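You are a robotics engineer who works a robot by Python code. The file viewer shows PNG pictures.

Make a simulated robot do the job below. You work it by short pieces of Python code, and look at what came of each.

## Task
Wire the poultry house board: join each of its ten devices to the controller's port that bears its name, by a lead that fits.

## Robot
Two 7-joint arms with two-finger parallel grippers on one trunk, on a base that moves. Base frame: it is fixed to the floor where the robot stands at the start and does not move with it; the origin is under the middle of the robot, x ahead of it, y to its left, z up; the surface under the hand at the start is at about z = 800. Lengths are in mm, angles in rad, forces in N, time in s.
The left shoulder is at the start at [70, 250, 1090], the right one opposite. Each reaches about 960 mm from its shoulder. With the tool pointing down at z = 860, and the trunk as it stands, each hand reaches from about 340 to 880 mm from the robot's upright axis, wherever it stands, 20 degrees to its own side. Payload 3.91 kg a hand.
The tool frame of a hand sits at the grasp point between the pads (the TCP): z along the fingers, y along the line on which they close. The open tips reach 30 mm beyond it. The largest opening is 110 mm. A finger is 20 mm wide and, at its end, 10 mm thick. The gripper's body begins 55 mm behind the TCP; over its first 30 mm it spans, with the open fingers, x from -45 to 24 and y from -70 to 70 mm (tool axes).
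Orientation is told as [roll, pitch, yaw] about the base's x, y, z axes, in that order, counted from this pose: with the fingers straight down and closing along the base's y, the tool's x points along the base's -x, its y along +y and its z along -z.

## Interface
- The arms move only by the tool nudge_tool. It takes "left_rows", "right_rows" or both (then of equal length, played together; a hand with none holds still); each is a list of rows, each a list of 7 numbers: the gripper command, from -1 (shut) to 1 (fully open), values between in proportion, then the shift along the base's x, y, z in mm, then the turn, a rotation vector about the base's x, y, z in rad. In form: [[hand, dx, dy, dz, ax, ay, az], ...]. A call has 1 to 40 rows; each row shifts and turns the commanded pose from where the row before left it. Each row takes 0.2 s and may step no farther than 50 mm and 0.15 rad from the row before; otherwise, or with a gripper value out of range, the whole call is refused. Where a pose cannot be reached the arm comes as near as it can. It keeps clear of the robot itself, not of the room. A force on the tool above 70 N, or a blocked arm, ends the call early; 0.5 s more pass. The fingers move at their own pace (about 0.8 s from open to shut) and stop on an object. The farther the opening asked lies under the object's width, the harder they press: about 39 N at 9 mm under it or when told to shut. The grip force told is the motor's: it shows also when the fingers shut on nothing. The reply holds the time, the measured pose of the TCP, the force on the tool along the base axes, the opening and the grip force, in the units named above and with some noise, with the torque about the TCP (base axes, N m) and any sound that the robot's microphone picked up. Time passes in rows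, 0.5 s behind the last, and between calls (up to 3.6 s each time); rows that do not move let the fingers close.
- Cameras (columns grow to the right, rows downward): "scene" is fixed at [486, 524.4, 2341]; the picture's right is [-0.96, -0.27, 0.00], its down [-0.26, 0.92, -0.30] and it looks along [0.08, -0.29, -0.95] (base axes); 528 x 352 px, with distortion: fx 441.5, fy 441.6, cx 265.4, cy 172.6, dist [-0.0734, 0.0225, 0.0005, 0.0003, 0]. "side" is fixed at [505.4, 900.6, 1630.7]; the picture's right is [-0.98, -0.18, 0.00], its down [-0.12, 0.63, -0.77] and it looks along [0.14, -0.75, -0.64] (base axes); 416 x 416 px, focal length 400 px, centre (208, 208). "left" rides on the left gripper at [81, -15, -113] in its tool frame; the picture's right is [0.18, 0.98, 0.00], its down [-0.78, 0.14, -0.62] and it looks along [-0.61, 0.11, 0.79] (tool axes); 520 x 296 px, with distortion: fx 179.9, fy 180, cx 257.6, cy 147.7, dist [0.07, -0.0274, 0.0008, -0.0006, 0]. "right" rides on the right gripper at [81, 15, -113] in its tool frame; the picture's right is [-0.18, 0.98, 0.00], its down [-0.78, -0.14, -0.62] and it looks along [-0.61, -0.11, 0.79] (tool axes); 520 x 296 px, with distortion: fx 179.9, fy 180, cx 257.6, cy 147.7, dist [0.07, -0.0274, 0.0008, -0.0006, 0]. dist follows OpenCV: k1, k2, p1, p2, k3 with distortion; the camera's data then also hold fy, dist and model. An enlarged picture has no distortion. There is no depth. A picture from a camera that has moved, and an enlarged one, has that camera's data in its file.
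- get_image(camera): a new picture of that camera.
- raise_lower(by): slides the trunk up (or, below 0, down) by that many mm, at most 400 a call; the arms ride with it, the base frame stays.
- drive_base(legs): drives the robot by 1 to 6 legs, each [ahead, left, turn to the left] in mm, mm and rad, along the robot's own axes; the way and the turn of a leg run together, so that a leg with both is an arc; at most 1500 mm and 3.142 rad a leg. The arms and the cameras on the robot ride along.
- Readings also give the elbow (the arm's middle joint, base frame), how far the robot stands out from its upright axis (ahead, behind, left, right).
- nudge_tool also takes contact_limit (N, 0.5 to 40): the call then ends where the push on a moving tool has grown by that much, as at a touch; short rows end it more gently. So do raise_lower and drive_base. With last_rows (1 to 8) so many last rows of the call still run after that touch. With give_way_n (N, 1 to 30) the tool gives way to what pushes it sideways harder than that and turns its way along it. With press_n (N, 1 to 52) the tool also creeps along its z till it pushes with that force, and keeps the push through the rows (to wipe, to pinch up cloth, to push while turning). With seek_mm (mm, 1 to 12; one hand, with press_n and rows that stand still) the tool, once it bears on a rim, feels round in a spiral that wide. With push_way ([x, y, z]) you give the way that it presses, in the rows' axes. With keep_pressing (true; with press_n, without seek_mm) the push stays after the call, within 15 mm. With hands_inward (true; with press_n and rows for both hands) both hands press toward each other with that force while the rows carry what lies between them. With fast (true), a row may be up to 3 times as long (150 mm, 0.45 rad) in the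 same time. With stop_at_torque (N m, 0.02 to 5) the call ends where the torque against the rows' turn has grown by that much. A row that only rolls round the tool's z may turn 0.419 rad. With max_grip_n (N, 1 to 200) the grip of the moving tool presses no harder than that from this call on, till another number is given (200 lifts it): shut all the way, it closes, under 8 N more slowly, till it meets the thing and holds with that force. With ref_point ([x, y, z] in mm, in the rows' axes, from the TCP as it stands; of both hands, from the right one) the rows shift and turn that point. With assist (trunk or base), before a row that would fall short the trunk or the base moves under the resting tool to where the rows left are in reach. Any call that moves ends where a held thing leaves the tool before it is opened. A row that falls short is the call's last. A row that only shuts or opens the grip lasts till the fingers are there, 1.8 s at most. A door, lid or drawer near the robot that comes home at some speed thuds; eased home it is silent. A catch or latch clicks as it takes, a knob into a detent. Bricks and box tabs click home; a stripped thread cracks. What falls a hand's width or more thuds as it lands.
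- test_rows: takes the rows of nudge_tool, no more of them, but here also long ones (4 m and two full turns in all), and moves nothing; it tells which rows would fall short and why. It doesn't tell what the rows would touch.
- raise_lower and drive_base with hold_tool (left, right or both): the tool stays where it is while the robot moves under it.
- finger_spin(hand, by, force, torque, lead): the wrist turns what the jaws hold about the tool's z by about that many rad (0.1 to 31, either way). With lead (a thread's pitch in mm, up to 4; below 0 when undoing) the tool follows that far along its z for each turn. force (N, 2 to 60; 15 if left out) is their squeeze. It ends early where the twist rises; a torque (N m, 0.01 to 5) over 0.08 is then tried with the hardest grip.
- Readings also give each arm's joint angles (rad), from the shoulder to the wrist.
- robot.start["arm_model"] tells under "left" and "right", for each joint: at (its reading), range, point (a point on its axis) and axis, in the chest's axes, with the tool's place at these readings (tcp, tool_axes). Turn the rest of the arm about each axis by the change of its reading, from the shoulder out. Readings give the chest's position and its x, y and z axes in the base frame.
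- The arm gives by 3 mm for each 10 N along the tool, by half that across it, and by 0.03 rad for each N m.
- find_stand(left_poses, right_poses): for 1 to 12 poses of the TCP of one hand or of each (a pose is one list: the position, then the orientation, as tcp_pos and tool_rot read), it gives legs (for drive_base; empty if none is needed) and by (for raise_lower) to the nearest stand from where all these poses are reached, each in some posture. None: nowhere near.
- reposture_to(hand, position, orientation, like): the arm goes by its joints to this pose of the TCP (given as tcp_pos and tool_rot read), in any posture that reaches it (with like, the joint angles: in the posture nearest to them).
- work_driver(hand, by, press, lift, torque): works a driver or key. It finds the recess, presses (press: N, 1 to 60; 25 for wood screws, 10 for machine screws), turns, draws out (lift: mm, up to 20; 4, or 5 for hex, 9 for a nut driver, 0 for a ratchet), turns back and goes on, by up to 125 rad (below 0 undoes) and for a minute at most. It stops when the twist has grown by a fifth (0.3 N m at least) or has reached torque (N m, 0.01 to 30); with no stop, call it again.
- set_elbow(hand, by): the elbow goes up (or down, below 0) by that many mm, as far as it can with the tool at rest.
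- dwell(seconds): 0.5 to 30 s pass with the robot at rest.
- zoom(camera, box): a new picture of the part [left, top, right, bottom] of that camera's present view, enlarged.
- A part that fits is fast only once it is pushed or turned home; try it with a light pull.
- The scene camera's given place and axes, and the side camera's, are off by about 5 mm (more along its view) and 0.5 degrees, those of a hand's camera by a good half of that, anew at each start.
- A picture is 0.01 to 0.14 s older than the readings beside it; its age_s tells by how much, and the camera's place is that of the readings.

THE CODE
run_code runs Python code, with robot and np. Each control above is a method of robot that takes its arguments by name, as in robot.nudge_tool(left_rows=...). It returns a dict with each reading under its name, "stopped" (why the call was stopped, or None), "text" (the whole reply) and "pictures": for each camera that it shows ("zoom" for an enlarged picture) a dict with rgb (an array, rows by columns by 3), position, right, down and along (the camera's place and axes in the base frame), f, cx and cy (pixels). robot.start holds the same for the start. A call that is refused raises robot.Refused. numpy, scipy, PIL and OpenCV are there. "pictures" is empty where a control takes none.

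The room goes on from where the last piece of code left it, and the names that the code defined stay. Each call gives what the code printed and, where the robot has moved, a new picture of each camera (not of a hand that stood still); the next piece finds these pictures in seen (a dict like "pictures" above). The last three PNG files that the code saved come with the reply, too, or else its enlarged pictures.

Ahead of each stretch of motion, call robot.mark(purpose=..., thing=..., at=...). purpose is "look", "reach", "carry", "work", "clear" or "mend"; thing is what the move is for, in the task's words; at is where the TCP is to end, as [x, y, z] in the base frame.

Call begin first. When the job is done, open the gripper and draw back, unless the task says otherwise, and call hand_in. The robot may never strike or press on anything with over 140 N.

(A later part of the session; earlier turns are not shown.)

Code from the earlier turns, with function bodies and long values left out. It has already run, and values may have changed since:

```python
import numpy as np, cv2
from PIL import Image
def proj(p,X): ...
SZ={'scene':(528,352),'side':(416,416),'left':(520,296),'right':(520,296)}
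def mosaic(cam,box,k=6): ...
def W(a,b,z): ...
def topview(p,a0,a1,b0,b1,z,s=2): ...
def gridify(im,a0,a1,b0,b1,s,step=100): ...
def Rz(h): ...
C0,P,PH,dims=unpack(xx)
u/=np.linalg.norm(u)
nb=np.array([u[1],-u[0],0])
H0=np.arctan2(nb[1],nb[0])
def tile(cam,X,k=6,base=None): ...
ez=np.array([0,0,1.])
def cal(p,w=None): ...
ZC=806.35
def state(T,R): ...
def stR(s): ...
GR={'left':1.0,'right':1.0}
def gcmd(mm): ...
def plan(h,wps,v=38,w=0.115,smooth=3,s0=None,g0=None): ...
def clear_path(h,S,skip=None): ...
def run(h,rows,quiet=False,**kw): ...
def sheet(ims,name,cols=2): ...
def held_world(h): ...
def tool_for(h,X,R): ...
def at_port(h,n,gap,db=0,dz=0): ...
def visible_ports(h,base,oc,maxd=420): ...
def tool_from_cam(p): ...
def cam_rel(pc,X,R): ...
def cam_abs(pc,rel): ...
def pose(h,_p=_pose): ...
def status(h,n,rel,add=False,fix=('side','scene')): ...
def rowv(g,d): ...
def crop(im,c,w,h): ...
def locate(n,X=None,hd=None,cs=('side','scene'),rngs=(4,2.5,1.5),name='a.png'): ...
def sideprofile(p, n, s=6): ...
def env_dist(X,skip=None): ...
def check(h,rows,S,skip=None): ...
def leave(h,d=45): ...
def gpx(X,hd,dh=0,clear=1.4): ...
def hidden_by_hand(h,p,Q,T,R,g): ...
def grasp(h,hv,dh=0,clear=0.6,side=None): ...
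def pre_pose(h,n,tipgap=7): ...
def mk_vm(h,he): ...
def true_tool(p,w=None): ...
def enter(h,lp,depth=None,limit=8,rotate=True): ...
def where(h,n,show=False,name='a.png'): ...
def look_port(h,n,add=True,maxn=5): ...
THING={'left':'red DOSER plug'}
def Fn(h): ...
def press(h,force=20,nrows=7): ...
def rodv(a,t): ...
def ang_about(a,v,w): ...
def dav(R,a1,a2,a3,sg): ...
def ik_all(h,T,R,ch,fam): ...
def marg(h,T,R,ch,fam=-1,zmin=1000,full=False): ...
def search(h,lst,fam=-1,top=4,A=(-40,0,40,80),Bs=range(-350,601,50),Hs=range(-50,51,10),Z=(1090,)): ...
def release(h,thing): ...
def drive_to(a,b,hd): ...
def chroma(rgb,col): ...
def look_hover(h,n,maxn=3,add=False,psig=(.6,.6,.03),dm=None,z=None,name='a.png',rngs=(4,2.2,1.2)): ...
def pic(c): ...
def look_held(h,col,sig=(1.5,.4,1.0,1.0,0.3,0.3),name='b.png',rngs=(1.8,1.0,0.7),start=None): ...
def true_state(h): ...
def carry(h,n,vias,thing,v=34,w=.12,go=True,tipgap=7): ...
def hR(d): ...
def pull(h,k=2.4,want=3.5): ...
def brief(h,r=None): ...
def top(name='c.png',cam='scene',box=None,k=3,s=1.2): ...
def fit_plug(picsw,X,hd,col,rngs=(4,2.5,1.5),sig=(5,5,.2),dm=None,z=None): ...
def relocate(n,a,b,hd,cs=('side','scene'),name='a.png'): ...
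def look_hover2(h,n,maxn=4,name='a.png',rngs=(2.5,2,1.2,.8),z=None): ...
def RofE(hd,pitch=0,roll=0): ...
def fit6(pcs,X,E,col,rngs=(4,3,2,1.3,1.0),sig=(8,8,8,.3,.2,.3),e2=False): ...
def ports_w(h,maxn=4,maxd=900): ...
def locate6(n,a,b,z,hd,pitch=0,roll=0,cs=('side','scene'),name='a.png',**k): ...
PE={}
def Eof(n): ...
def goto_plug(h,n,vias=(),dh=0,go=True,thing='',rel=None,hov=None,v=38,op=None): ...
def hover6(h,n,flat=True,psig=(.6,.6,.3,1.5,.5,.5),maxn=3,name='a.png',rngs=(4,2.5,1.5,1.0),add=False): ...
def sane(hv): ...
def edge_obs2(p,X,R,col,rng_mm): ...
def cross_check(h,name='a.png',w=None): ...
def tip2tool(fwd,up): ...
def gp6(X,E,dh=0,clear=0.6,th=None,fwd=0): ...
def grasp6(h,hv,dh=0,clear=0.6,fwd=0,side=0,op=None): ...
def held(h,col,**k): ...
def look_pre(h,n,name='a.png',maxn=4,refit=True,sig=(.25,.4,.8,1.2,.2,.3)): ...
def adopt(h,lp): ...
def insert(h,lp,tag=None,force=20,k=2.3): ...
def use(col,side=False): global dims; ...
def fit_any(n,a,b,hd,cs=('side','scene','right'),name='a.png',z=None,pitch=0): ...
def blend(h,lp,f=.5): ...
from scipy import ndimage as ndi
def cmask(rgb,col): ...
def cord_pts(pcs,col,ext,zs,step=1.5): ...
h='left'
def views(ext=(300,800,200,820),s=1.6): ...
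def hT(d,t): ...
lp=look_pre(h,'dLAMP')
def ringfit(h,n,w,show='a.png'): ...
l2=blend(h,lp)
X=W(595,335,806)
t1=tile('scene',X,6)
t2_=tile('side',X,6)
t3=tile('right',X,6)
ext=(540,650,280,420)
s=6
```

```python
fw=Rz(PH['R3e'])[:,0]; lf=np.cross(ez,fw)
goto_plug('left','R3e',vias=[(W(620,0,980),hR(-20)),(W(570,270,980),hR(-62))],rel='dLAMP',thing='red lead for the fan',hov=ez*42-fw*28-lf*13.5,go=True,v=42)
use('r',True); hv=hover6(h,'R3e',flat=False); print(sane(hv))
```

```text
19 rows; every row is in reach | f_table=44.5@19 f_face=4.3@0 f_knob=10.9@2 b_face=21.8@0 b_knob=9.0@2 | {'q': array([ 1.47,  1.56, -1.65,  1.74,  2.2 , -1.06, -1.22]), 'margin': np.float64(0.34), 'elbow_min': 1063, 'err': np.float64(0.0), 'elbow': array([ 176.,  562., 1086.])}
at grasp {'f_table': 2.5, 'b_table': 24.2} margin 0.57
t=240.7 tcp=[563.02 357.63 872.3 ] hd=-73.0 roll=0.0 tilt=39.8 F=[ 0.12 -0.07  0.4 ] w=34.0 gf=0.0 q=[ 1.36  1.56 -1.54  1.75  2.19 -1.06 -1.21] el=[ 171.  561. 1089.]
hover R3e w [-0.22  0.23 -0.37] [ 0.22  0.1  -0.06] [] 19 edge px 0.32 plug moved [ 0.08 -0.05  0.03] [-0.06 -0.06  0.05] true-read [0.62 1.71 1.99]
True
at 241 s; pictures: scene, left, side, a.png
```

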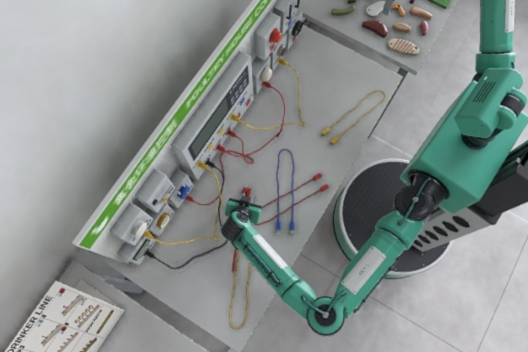

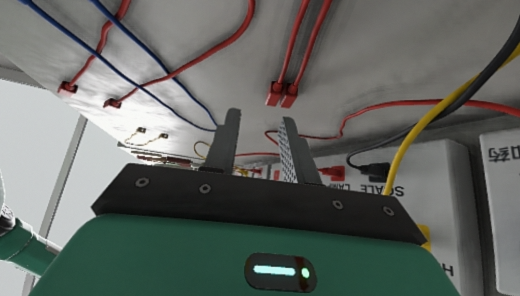

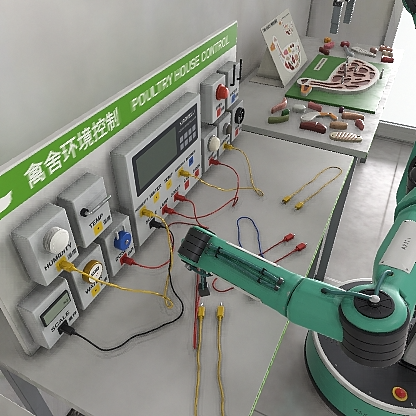

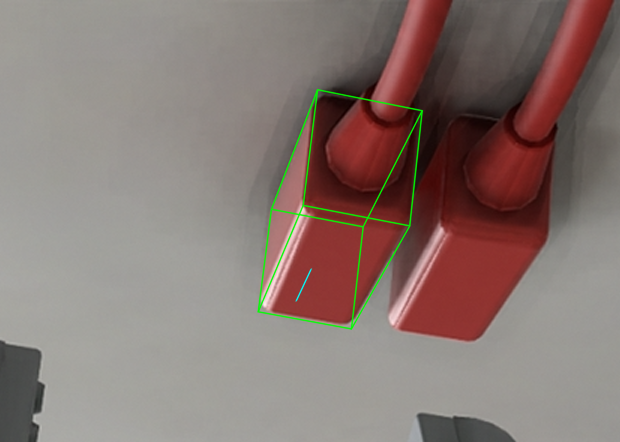

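```python
T,R=gp6(hv['X'],hv['E'],0,1.2,fwd=-29); fw=Rz(hv['E'][0])[:,0]; lf=np.cross(ez,fw); T=T-lf*13.4; g=GR[h]
rows,S=plan(h,[(T+ez*16,R,g,10),(T,R,g,5)],s0=state(hv['T'],hv['R']),smooth=1)
for q in rows: q[0]=g
print(len(rows),clear_path(h,S)['f_table'])
robot.mark(purpose='reach',thing='red lead for the fan',at=T.tolist())
r=run(h,rows,contact_limit=5)
t_=tile(h,hv['X']-fw*20,4); Image.fromarray(cv2.resize(t_['rgb'],None,fx=2,fy=2,interpolation=cv2.INTER_CUBIC)).save('a.png')
```

```text
6 (2.3, 6)
t=243.3 tcp=[565.37 358.51 832.6 ] hd=-73.1 roll=0.2 tilt=40.5 F=[ 0.14 -0.48  3.2 ] w=33.9 gf=0.0 q=[ 1.29  1.54 -1.58  1.72  2.22 -0.97 -1.29] el=[ 183.  561. 1087.]
   !! ['stopped in row 6 (left hand): the force on the tool changed by as much as was asked; the commanded pose now li']
at 243 s; pictures: scene, left, side, a.png
```

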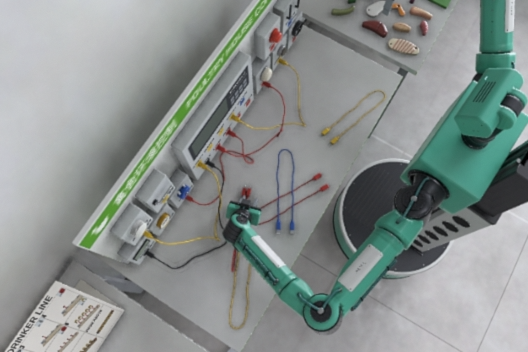

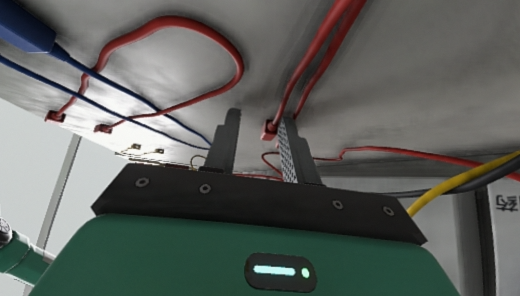

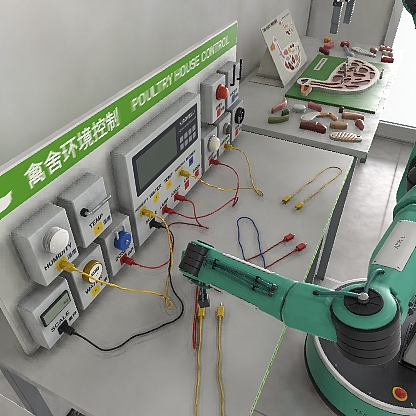

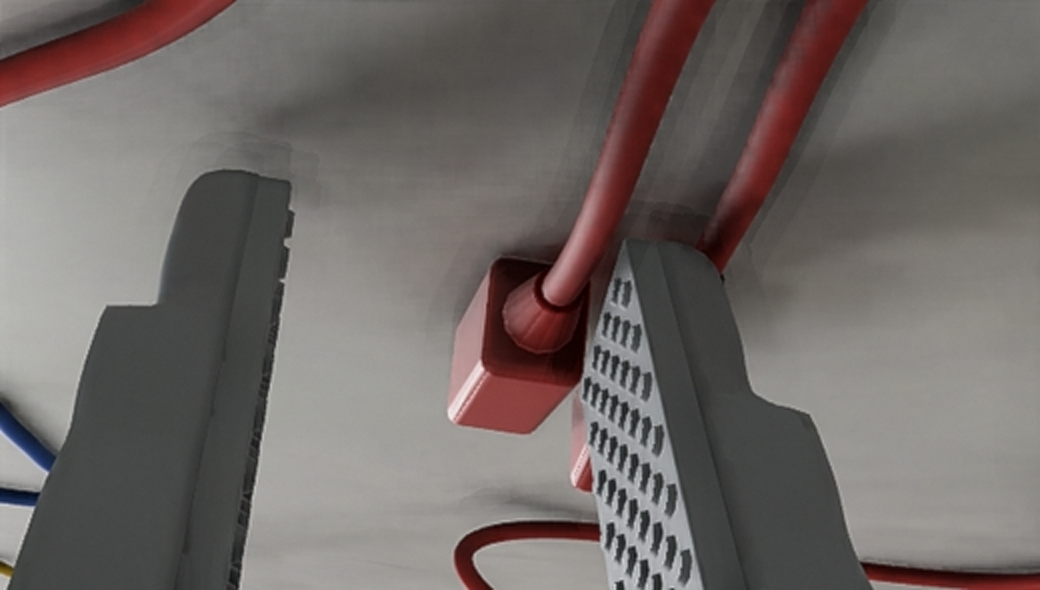

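```python
robot.mark(purpose='carry',thing='red lead for the fan',at=(T-lf*14).tolist())
rows=[rowv(g,ez*1.5-lf*1.5),rowv(g,-lf*3),rowv(gcmd(28),-ez*2.3-lf*1),rowv(gcmd(18),-ez*1.7-lf*1.5),rowv(gcmd(9),-lf*2),rowv(gcmd(3.5),-lf*2),rowv(gcmd(3.5),-lf*3),rowv(gcmd(3.5),0*lf)]
r=run(h,rows)
t_=tile(h,hv['X']-fw*20-lf*20,4); Image.fromarray(cv2.resize(t_['rgb'],None,fx=2,fy=2,interpolation=cv2.INTER_CUBIC)).save('a.png')
X=W(585,325,806); ext=(520,650,270,420); s=5
sheet([gridify(topview(cal(tile(c,X,6)),*ext,808,s),*ext,s,20) for c in('scene','side')],'b.png',2)
```

```text
t=245.3 tcp=[549.94 354.64 829.1 ] hd=-73.4 roll=-0.0 tilt=40.5 F=[1.02 0.08 1.9 ] w=3.9 gf=1.3 q=[ 1.28  1.57 -1.58  1.76  2.22 -0.95 -1.29] el=[ 173.  564. 1085.]
at 245 s; pictures: scene, left, side, a.png, b.png
```

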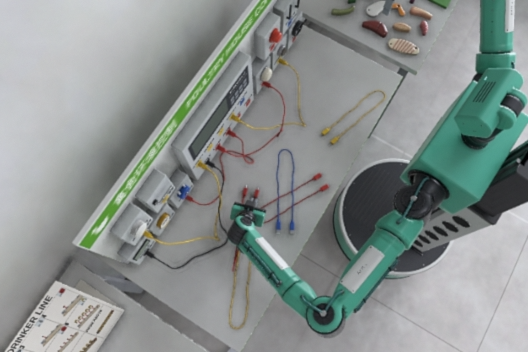

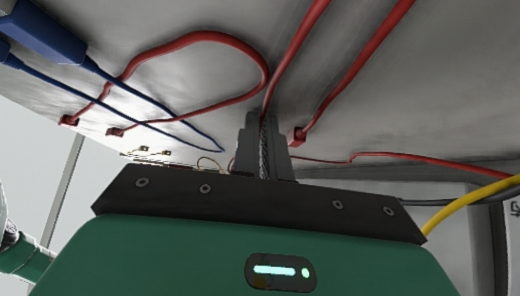

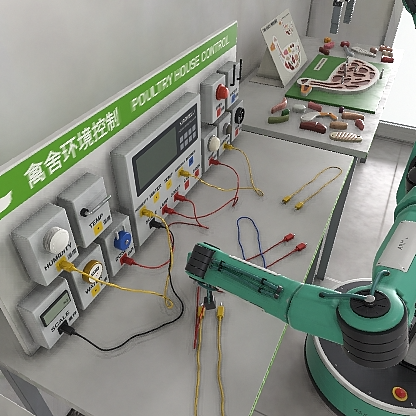

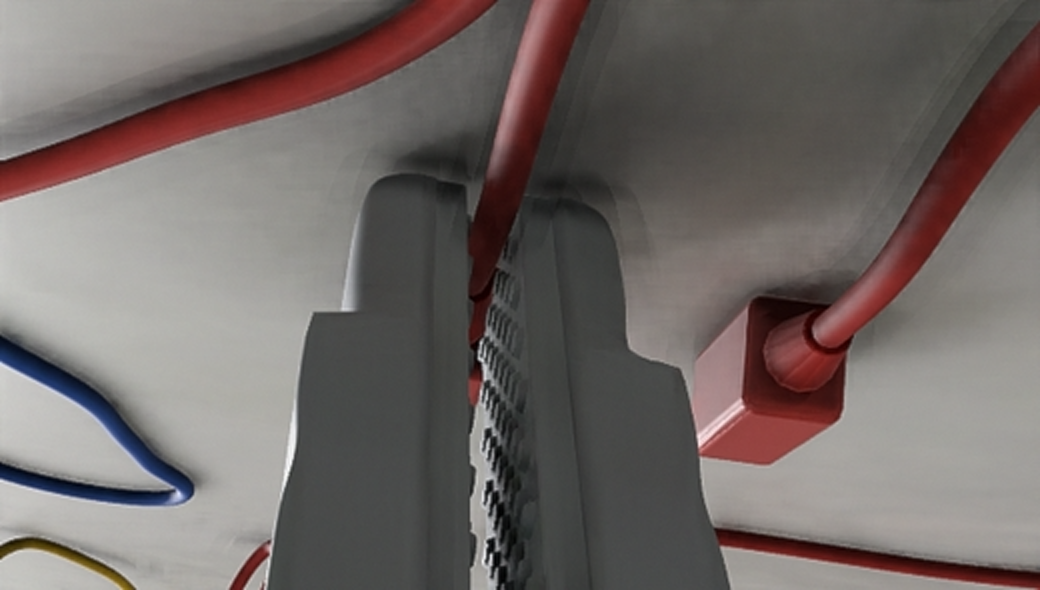

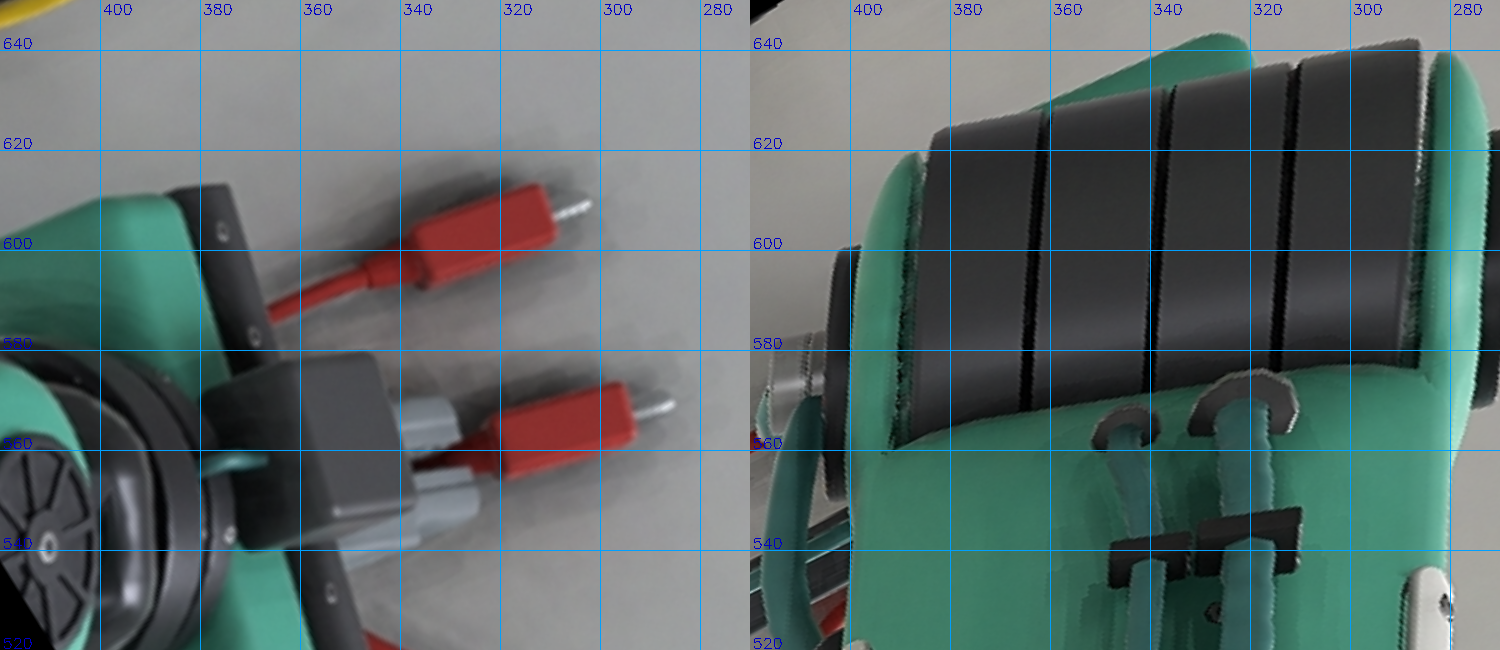

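```python
P['R3f']=W(603.4,324,ZC+1.1); PE['R3f']=np.array([H0+np.radians(-70.5),0,0]); PH['R3f']=PE['R3f'][0]
Tg,Rg=gp6(P['R3f'],Eof('R3f'),0,1.4); T,R=pose(h)
rows,S=plan(h,[(T+ez*22,R,gcmd(26),14),(Tg+ez*30-fw*4,Rg,gcmd(28),18)],smooth=2,g0=gcmd(20),s0=true_state(h))
robot.mark(purpose='reach',thing='red lead for the fan',at=Tg.tolist())
r=run(h,[rowv(gcmd(18),ez*1)]+rows)
use('r',True); hv=hover6(h,'R3f',flat=False,psig=(1.2,1.2,.3,2.5,.5,3)); print(sane(hv))
```

```text
t=247.2 tcp=[597.99 343.98 861.6 ] hd=-70.7 roll=-0.0 tilt=40.0 F=[-0.95  0.04 -1.  ] w=27.9 gf=0.1 q=[ 1.32  1.48 -1.51  1.69  2.17 -1.01 -1.16] el=[ 205.  555. 1079.]
hover R3f w [ 0.73  0.54 -0.23] [ 0.21 -0.12  0.18] [] 25 edge px 0.27 plug moved [-0.66 -0.86  0.02] [ 3.32 -0.06 -0.04] true-read [-1.14 -0.26  0.58]
True
at 247 s; pictures: scene, left, side, a.png
```

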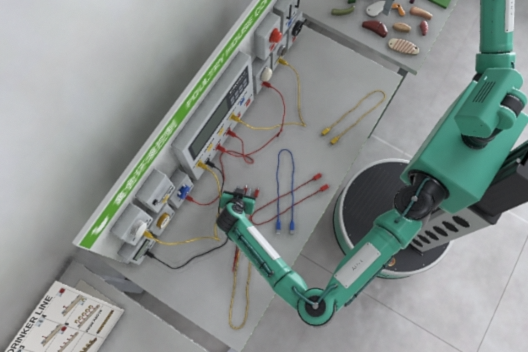

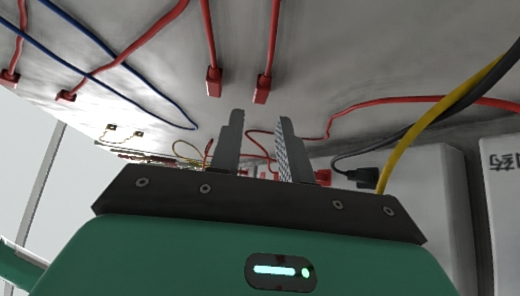

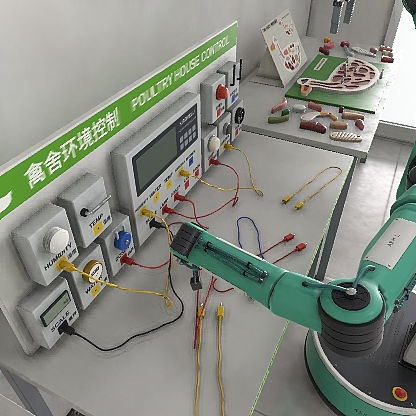

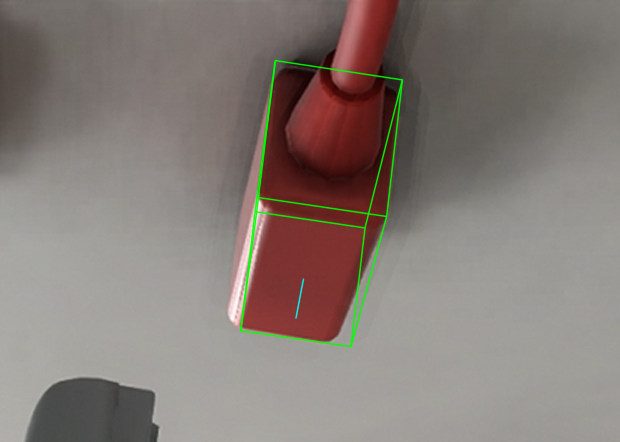

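```python
hv=hover6(h,'R3f',flat=False,psig=(1.0,1.0,.3,.25,.3,.5),rngs=(3,2,1.5)); print(sane(hv))
if sane(hv):
    grasp6(h,hv,clear=1.0); held(h,'r',start=tip2tool(-2,0))
```

```text
hover R3f w [ 1.17  0.91 -0.02] [ 0.19 -0.04  0.34] [] 25 edge px 1.02 plug moved [-0.72 -0.99  0.  ] [ 0.03 -0.02  0.3 ] true-read [-0.8   0.22  0.8 ]
True
{'f_table': (2.1, 5)}
t=249.0 tcp=[596.28 339.75 829.4 ] hd=-70.4 roll=0.2 tilt=40.2 F=[-1.39 -0.6   3.3 ] w=11.3 gf=38.5 q=[ 1.26  1.46 -1.53  1.69  2.17 -0.94 -1.19] el=[ 211.  555. 1072.]
inhand n 45 rms 0.68 v [-0.05  0.04  0.63 -1.54  0.19 -0.28] tool [ 1.15  0.22 28.02] rot vs nominal [-0.31 -1.31  0.19]
held: rel [  2.29 -21.4  154.55] plug centre from fingertip centre (fwd,side,up) [-2.05  0.04  0.63] rot [-0.28 -1.54  0.19] tilt 39.99 z-ZC 1.49
at 249 s; pictures: scene, left, side, a.png, b.png
```

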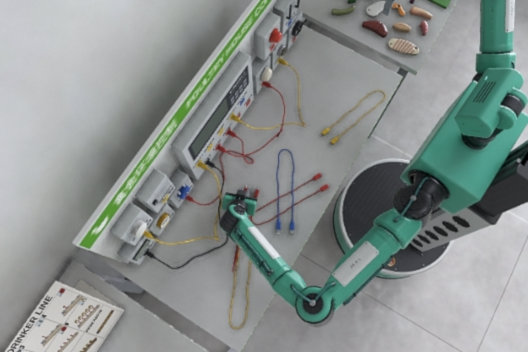

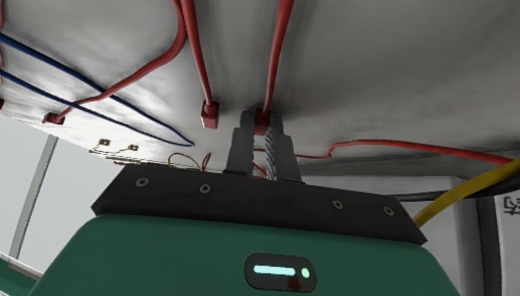

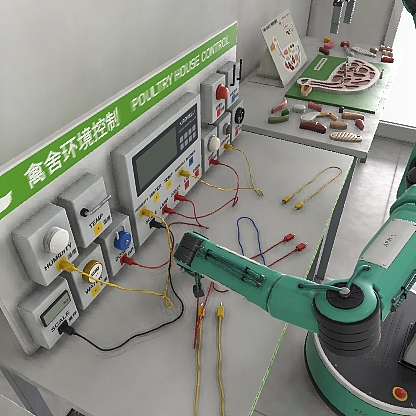

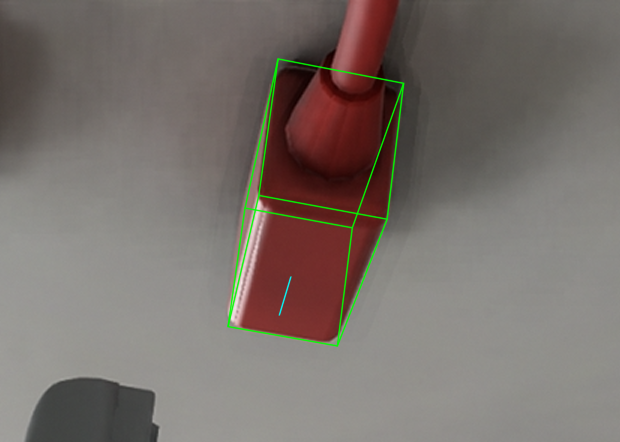

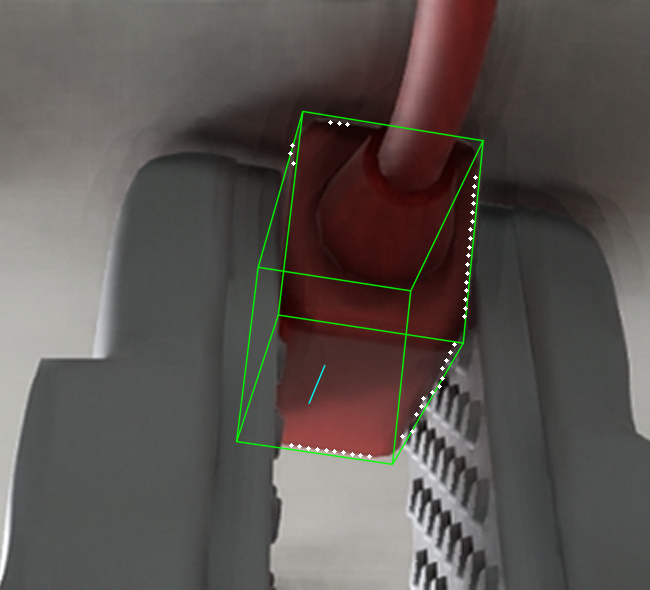

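```python
def cord3d(col,ext,zs,cams=('scene','side'),step=2.,axis='a',every=10,thr=1.0):
    a0,a1,b0,b1=ext
    C=np.array([W(a,b,z) for a in(a0,a1) for b in(b0,b1) for z in(zs[0],zs[-1])]); pcs=[]
    for c in cams:
        base=robot.get_image(camera=c)['pictures'][c]; q=proj(base,C); Wd,Hh=SZ[c]
        box=[max(q[:,0].min()-4,0),max(q[:,1].min()-4,0),min(q[:,0].max()+4,Wd),min(q[:,1].max()+4,Hh)]
        pcs.append(cal(mosaic(c,box,6)))
    ms_=[dict(p,rgb=ndi.gaussian_filter(cmask(p['rgb'],col),2).astype(np.float32)) for p in pcs]
    V=np.array([np.prod([topview(m,*ext,z,1/step) for m in ms_],0) for z in zs]); out=[]
    if axis=='a':
        for a in np.arange(a1-2,a0,-every):
            sl=ndi.gaussian_filter(V[:,int((a1-a)/step),:],1); k,j=np.unravel_index(sl.argmax(),sl.shape); out.append((a,b1-j*step,zs[k],round(float(sl.max()),2)))
    else:
        for b in np.arange(b1-2,b0,-every):
            sl=ndi.gaussian_filter(V[:,:,int((b1-b)/step)],1); k,i=np.unravel_index(sl.argmax(),sl.shape); out.append((a1-i*step,b,zs[k],round(float(sl.max()),2)))
    return np.array(out)
print(cord3d('y',(540,730,-30,170),np.arange(800,950,2.)))
top('c.png')
```

```text
[[728.   146.   936.     0.68]
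 [718.   144.   934.     0.43]
 [708.   144.   932.     0.45]
 [698.   142.   926.     0.47]
 [688.   138.   916.     0.46]
 [678.   130.   906.     0.48]
 [668.   120.   898.     0.47]
 [658.   110.   888.     0.47]
 [648.    98.   876.     0.49]
 [638.    84.   866.     0.49]
 [628.    70.   862.     0.48]
 [618.    56.   860.     0.44]
 [608.    42.   856.     0.46]
 [598.    32.   852.     0.46]
 [588.    24.   852.     0.46]
 [578.    16.   850.     0.44]
 [568.     8.   842.     0.55]
 [558.     4.   840.     0.44]
 [548.    -4.   828.     0.62]]
at 249 s; pictures: c.png
```

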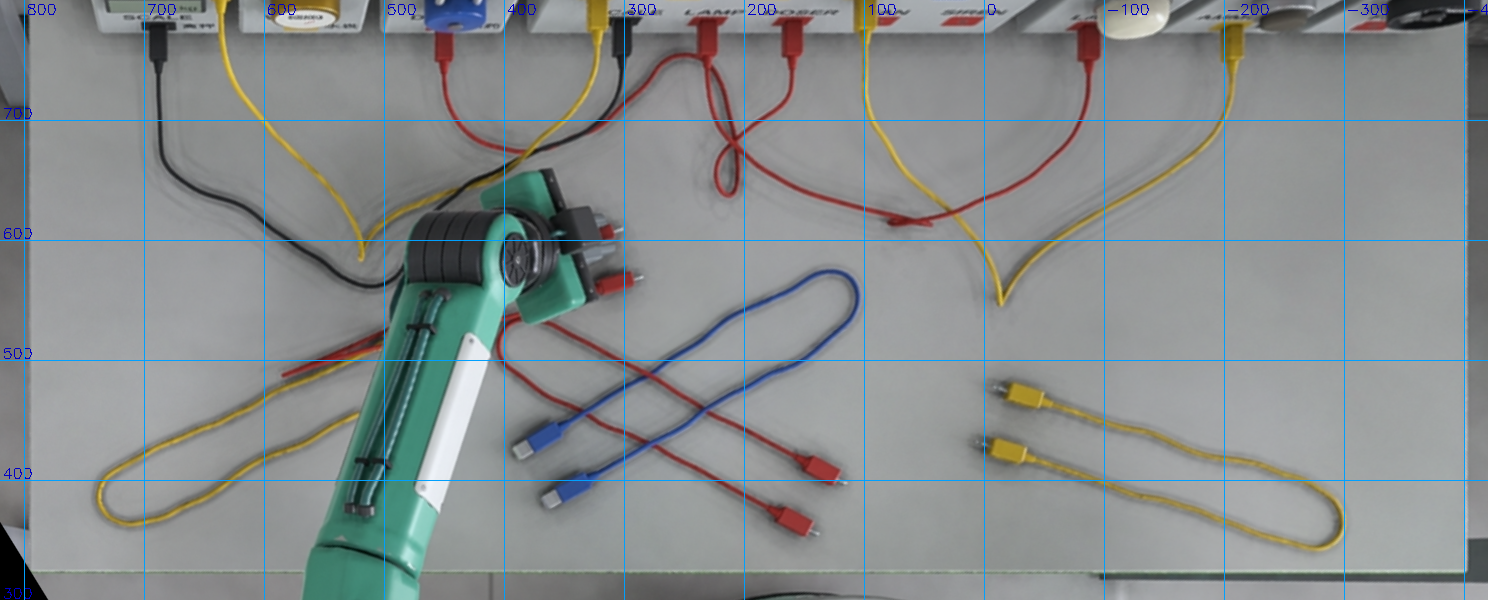

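```python
def carry2(h,n,vias,thing,v=30,go=True,tipgap=7,last=None):
    Tp,Rp=pre_pose(h,n,tipgap)
    wps=[(a[0],a[1],-1,*a[2:]) for a in vias]+[(Tp-nb*d+ez*z,Rp,-1,s) for d,z,s in last]+[(Tp,Rp,-1,10)]
    rows,S=plan(h,wps,v=v,w=.12,s0=true_state(h)); c=check(h,rows,S); THING[h]=thing
    if go:
        robot.mark(purpose='carry',thing=thing,at=at_port(h,n,0)[0].tolist()); return run(h,rows)
T,R=pose(h); fw=Rz(hv['E'][0])[:,0]
vias=[(T+ez*45+fw*15,R,18),(W(640,230,950),hR(-45)),(W(665,150,985),hR(-15))]
carry2(h,'cFAN',vias,'red lead for the fan',last=[(20,72,24),(10,8,18)])
lp=look_pre(h,'cFAN'); top('c.png')
m=mosaic('side',[60,130,360,416],3); Image.fromarray(m['rgb']).save('b.png')
```

```text
21 rows; every row is in reach | f_table=1.6@0 f_face=20.3@21 f_plugged=7.0@15 b_table=23.3@0 b_face=37.4@21 b_plugged=12.6@17 | {'q': array([ 1.46,  0.86, -1.57,  1.84,  0.85, -1.23,  1.21]), 'margin': np.float64(0.49), 'elbow_min': 1061, 'err': np.float64(0.0), 'elbow': array([ 410.,  427., 1061.])}
t=253.7 tcp=[717.51 108.81 887.  ] hd=-0.2 roll=0.3 tilt=38.3 F=[-0.36 -0.93  0.6 ] w=11.3 gf=39.1 q=[ 1.5   0.86 -1.61  1.85  0.87 -1.22  1.23] el=[ 413.  425. 1068.]
view [ 0.09 -0.79 -1.33] [ 0.12  0.46 -0.12] [('cSIREN', 28)] 0.24
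inhand n 46 rms 0.78 v [-0.11  0.25 -0.14 -0.94 -0.05 -0.16] tool [ 0.51 -0.97 29.49] rot vs nominal [-0.51 -2.4   0.15]
tip-port: table fit [-5.97 -2.68 -0.9 ] refit [-6.08 -2.45 -0.65] rot [-0.07  0.21 -0.04] [-0.24 -0.73 -0.08]
at 254 s; pictures: scene, left, side, a.png, c.png, b.png
```

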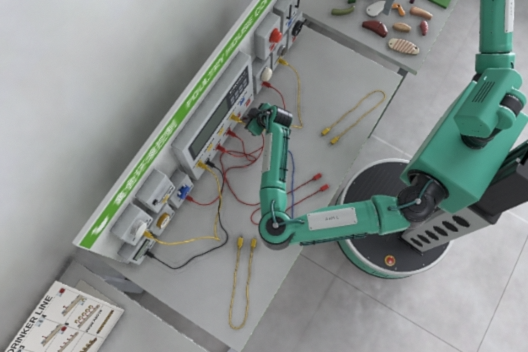

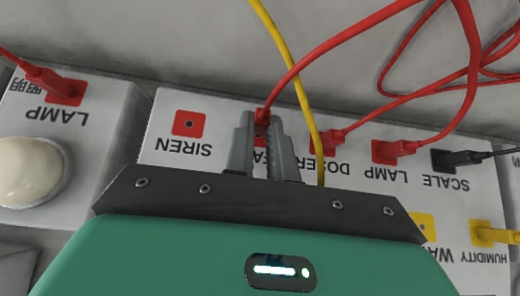

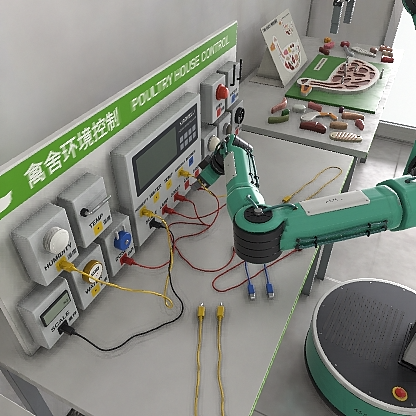

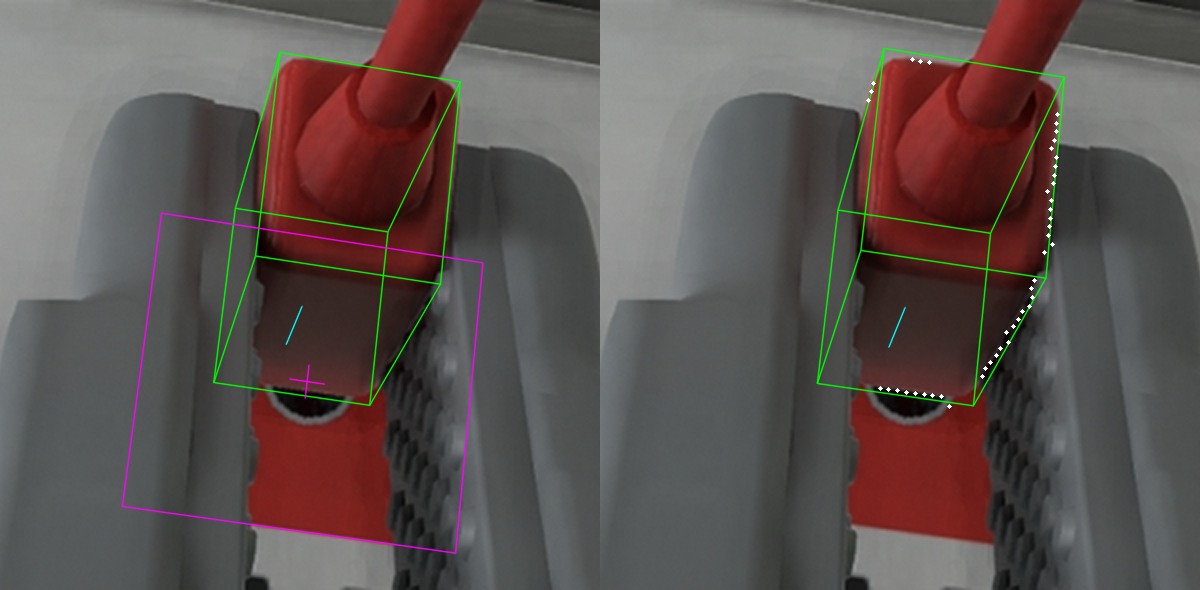

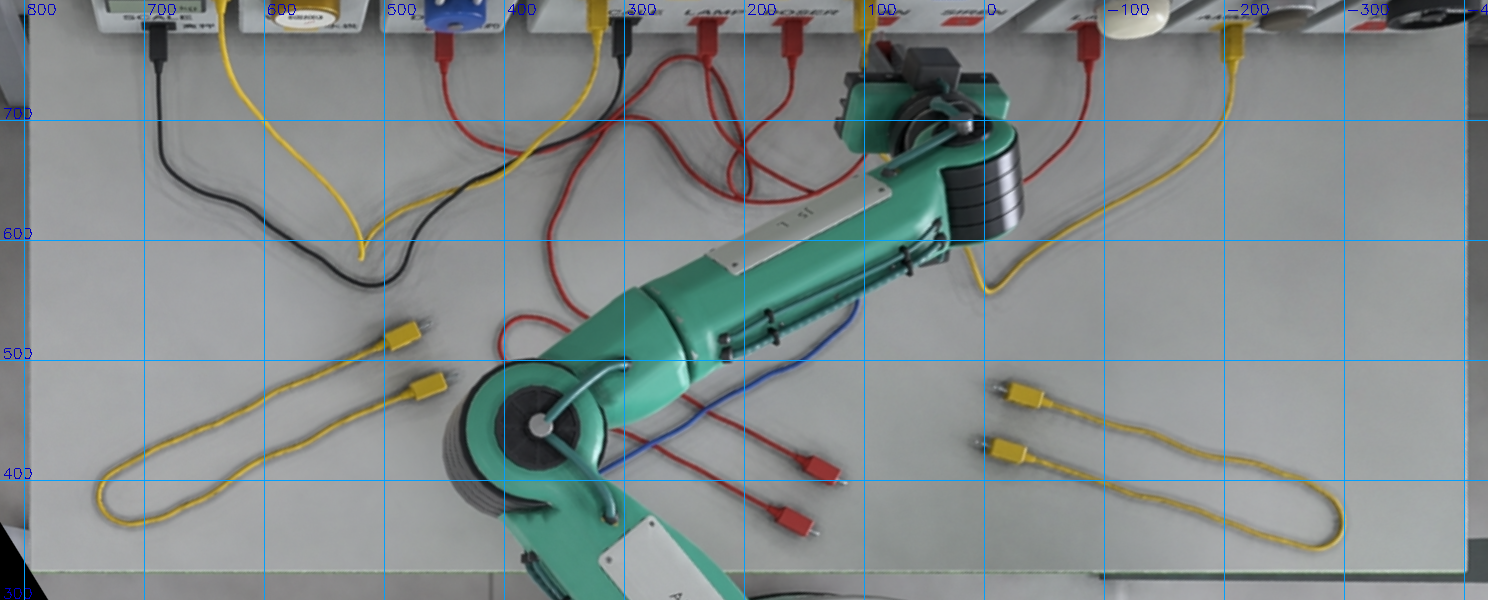

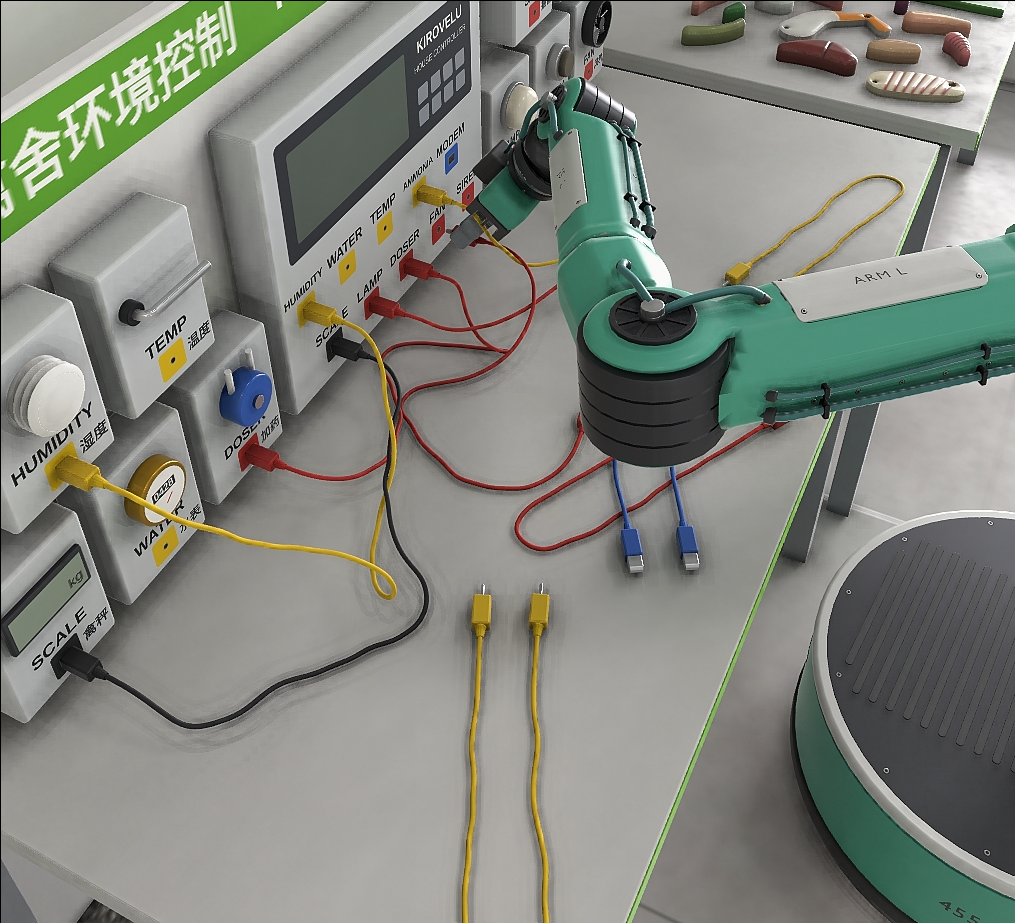

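```python
ringfit(h,'cFAN',lp['w'],'b.png')
ok,wh=insert(h,blend(h,lp),'R3',k=2.35)
```

```text
cFAN 1908 [ 0.24 -0.14  3.6 ]
t=256.4 tcp=[730.45 110.83 888.  ] hd=-0.3 roll=0.5 tilt=37.4 F=[-2.87 -0.51  0.4 ] w=11.2 gf=38.6 q=[ 1.5   0.85 -1.6   1.8   0.9  -1.21  1.19] el=[ 414.  424. 1069.]
   !! ['stopped in row 11 (left hand): the force on the tool changed by as much as was asked; the commanded pose now l']
view [ 1.82 -1.23 -0.21] [ 0.01 -0.27  0.22] [('cSIREN', 28), ('cWATER', 11)] 0.29
front-port [-3.52  0.38 -0.12] tip-port [ 5.98  0.36 -0.22] rot [ 0.05  0.61 -0.12]
t=258.1 tcp=[735.85 111.95 887.7 ] hd=-0.1 roll=0.5 tilt=37.1 F=[-20.14   0.61  -0.7 ] w=11.2 gf=39.3 q=[ 1.49  0.84 -1.59  1.77  0.91 -1.21  1.17] el=[ 418.  419. 1068.]
   !! ['heard: snap']
snap True
pulled 10.1 F [ 4.68 -2.2  -3.1 ] None []
view [ 0.89 -1.17 -1.02] [-0.64  0.33 -0.34] [('cSIREN', 28), ('cWATER', 11)] 0.24
front-port [ 1.46  0.31 -0.29] tip-port [10.96  0.29 -0.29] rot [ 0.14 -0.03 -0.12]
HOME
at 260 s; pictures: scene, left, side, b.png, a.png
```

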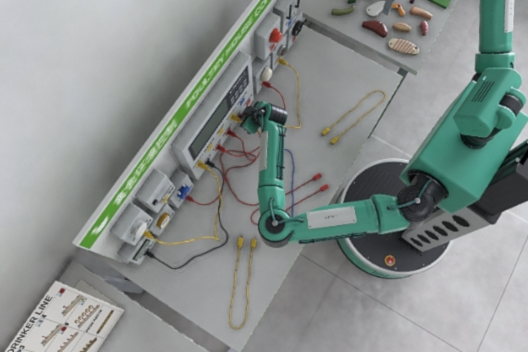

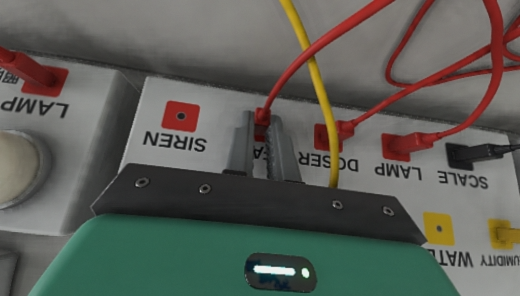

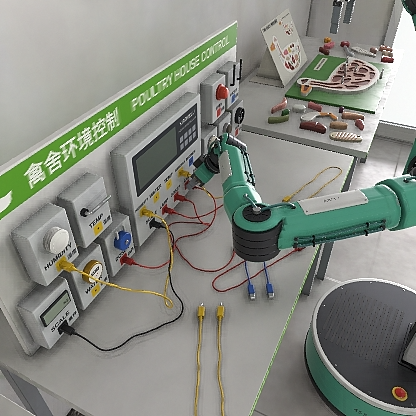

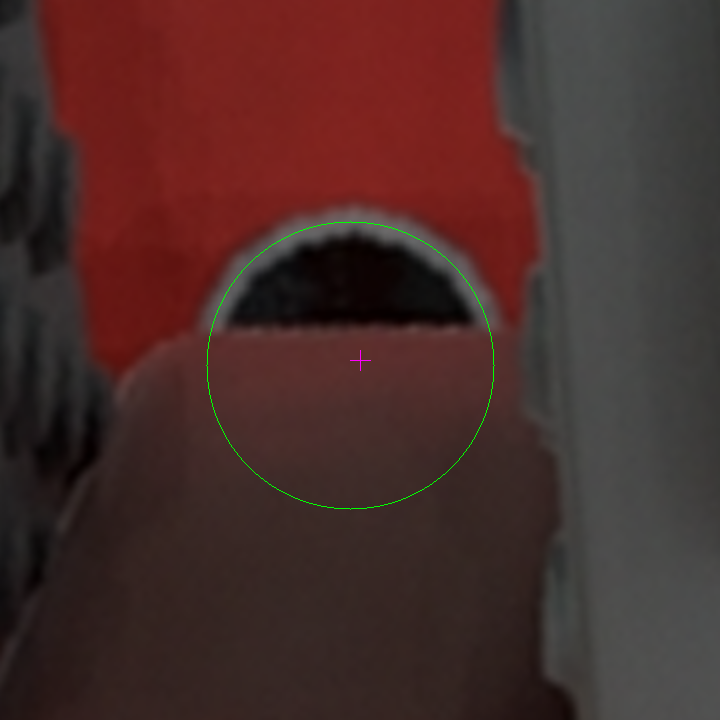

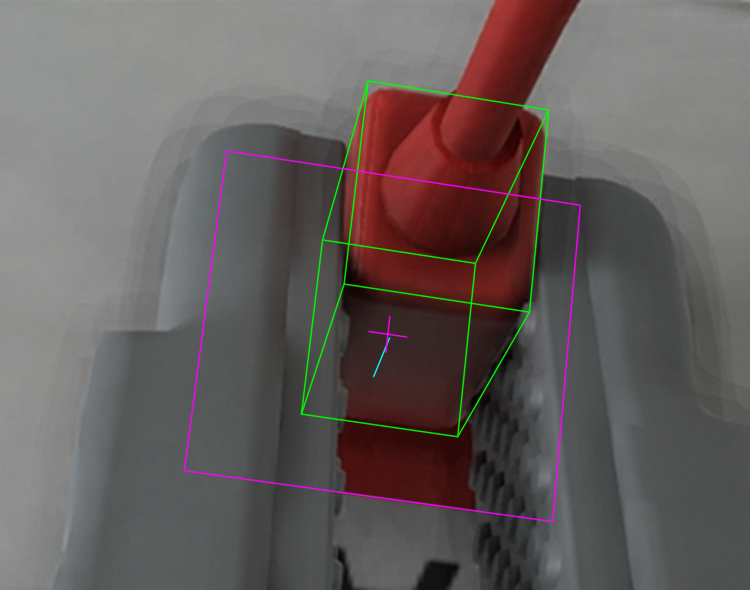

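```python
X=W(520,280,806)
t2_=tile('side',X,5); t3=tile('right',X,6); t1=tile('scene',X,6)
ext=(440,620,190,400); s=3
sheet([gridify(topview(cal(t),*ext,806,s),*ext,s,20) for t in(t1,t2_,t3)],'a.png',3)
Image.fromarray(cv2.resize(t3['rgb'],None,fx=2,fy=2,interpolation=cv2.INTER_CUBIC)).save('b.png')
Image.fromarray(cv2.resize(robot.get_image(camera='right')['pictures']['right']['rgb'],None,fx=2.5,fy=2.5,interpolation=cv2.INTER_CUBIC)).save('c.png')
```

```text
at 260 s; pictures: a.png, b.png, c.png
```

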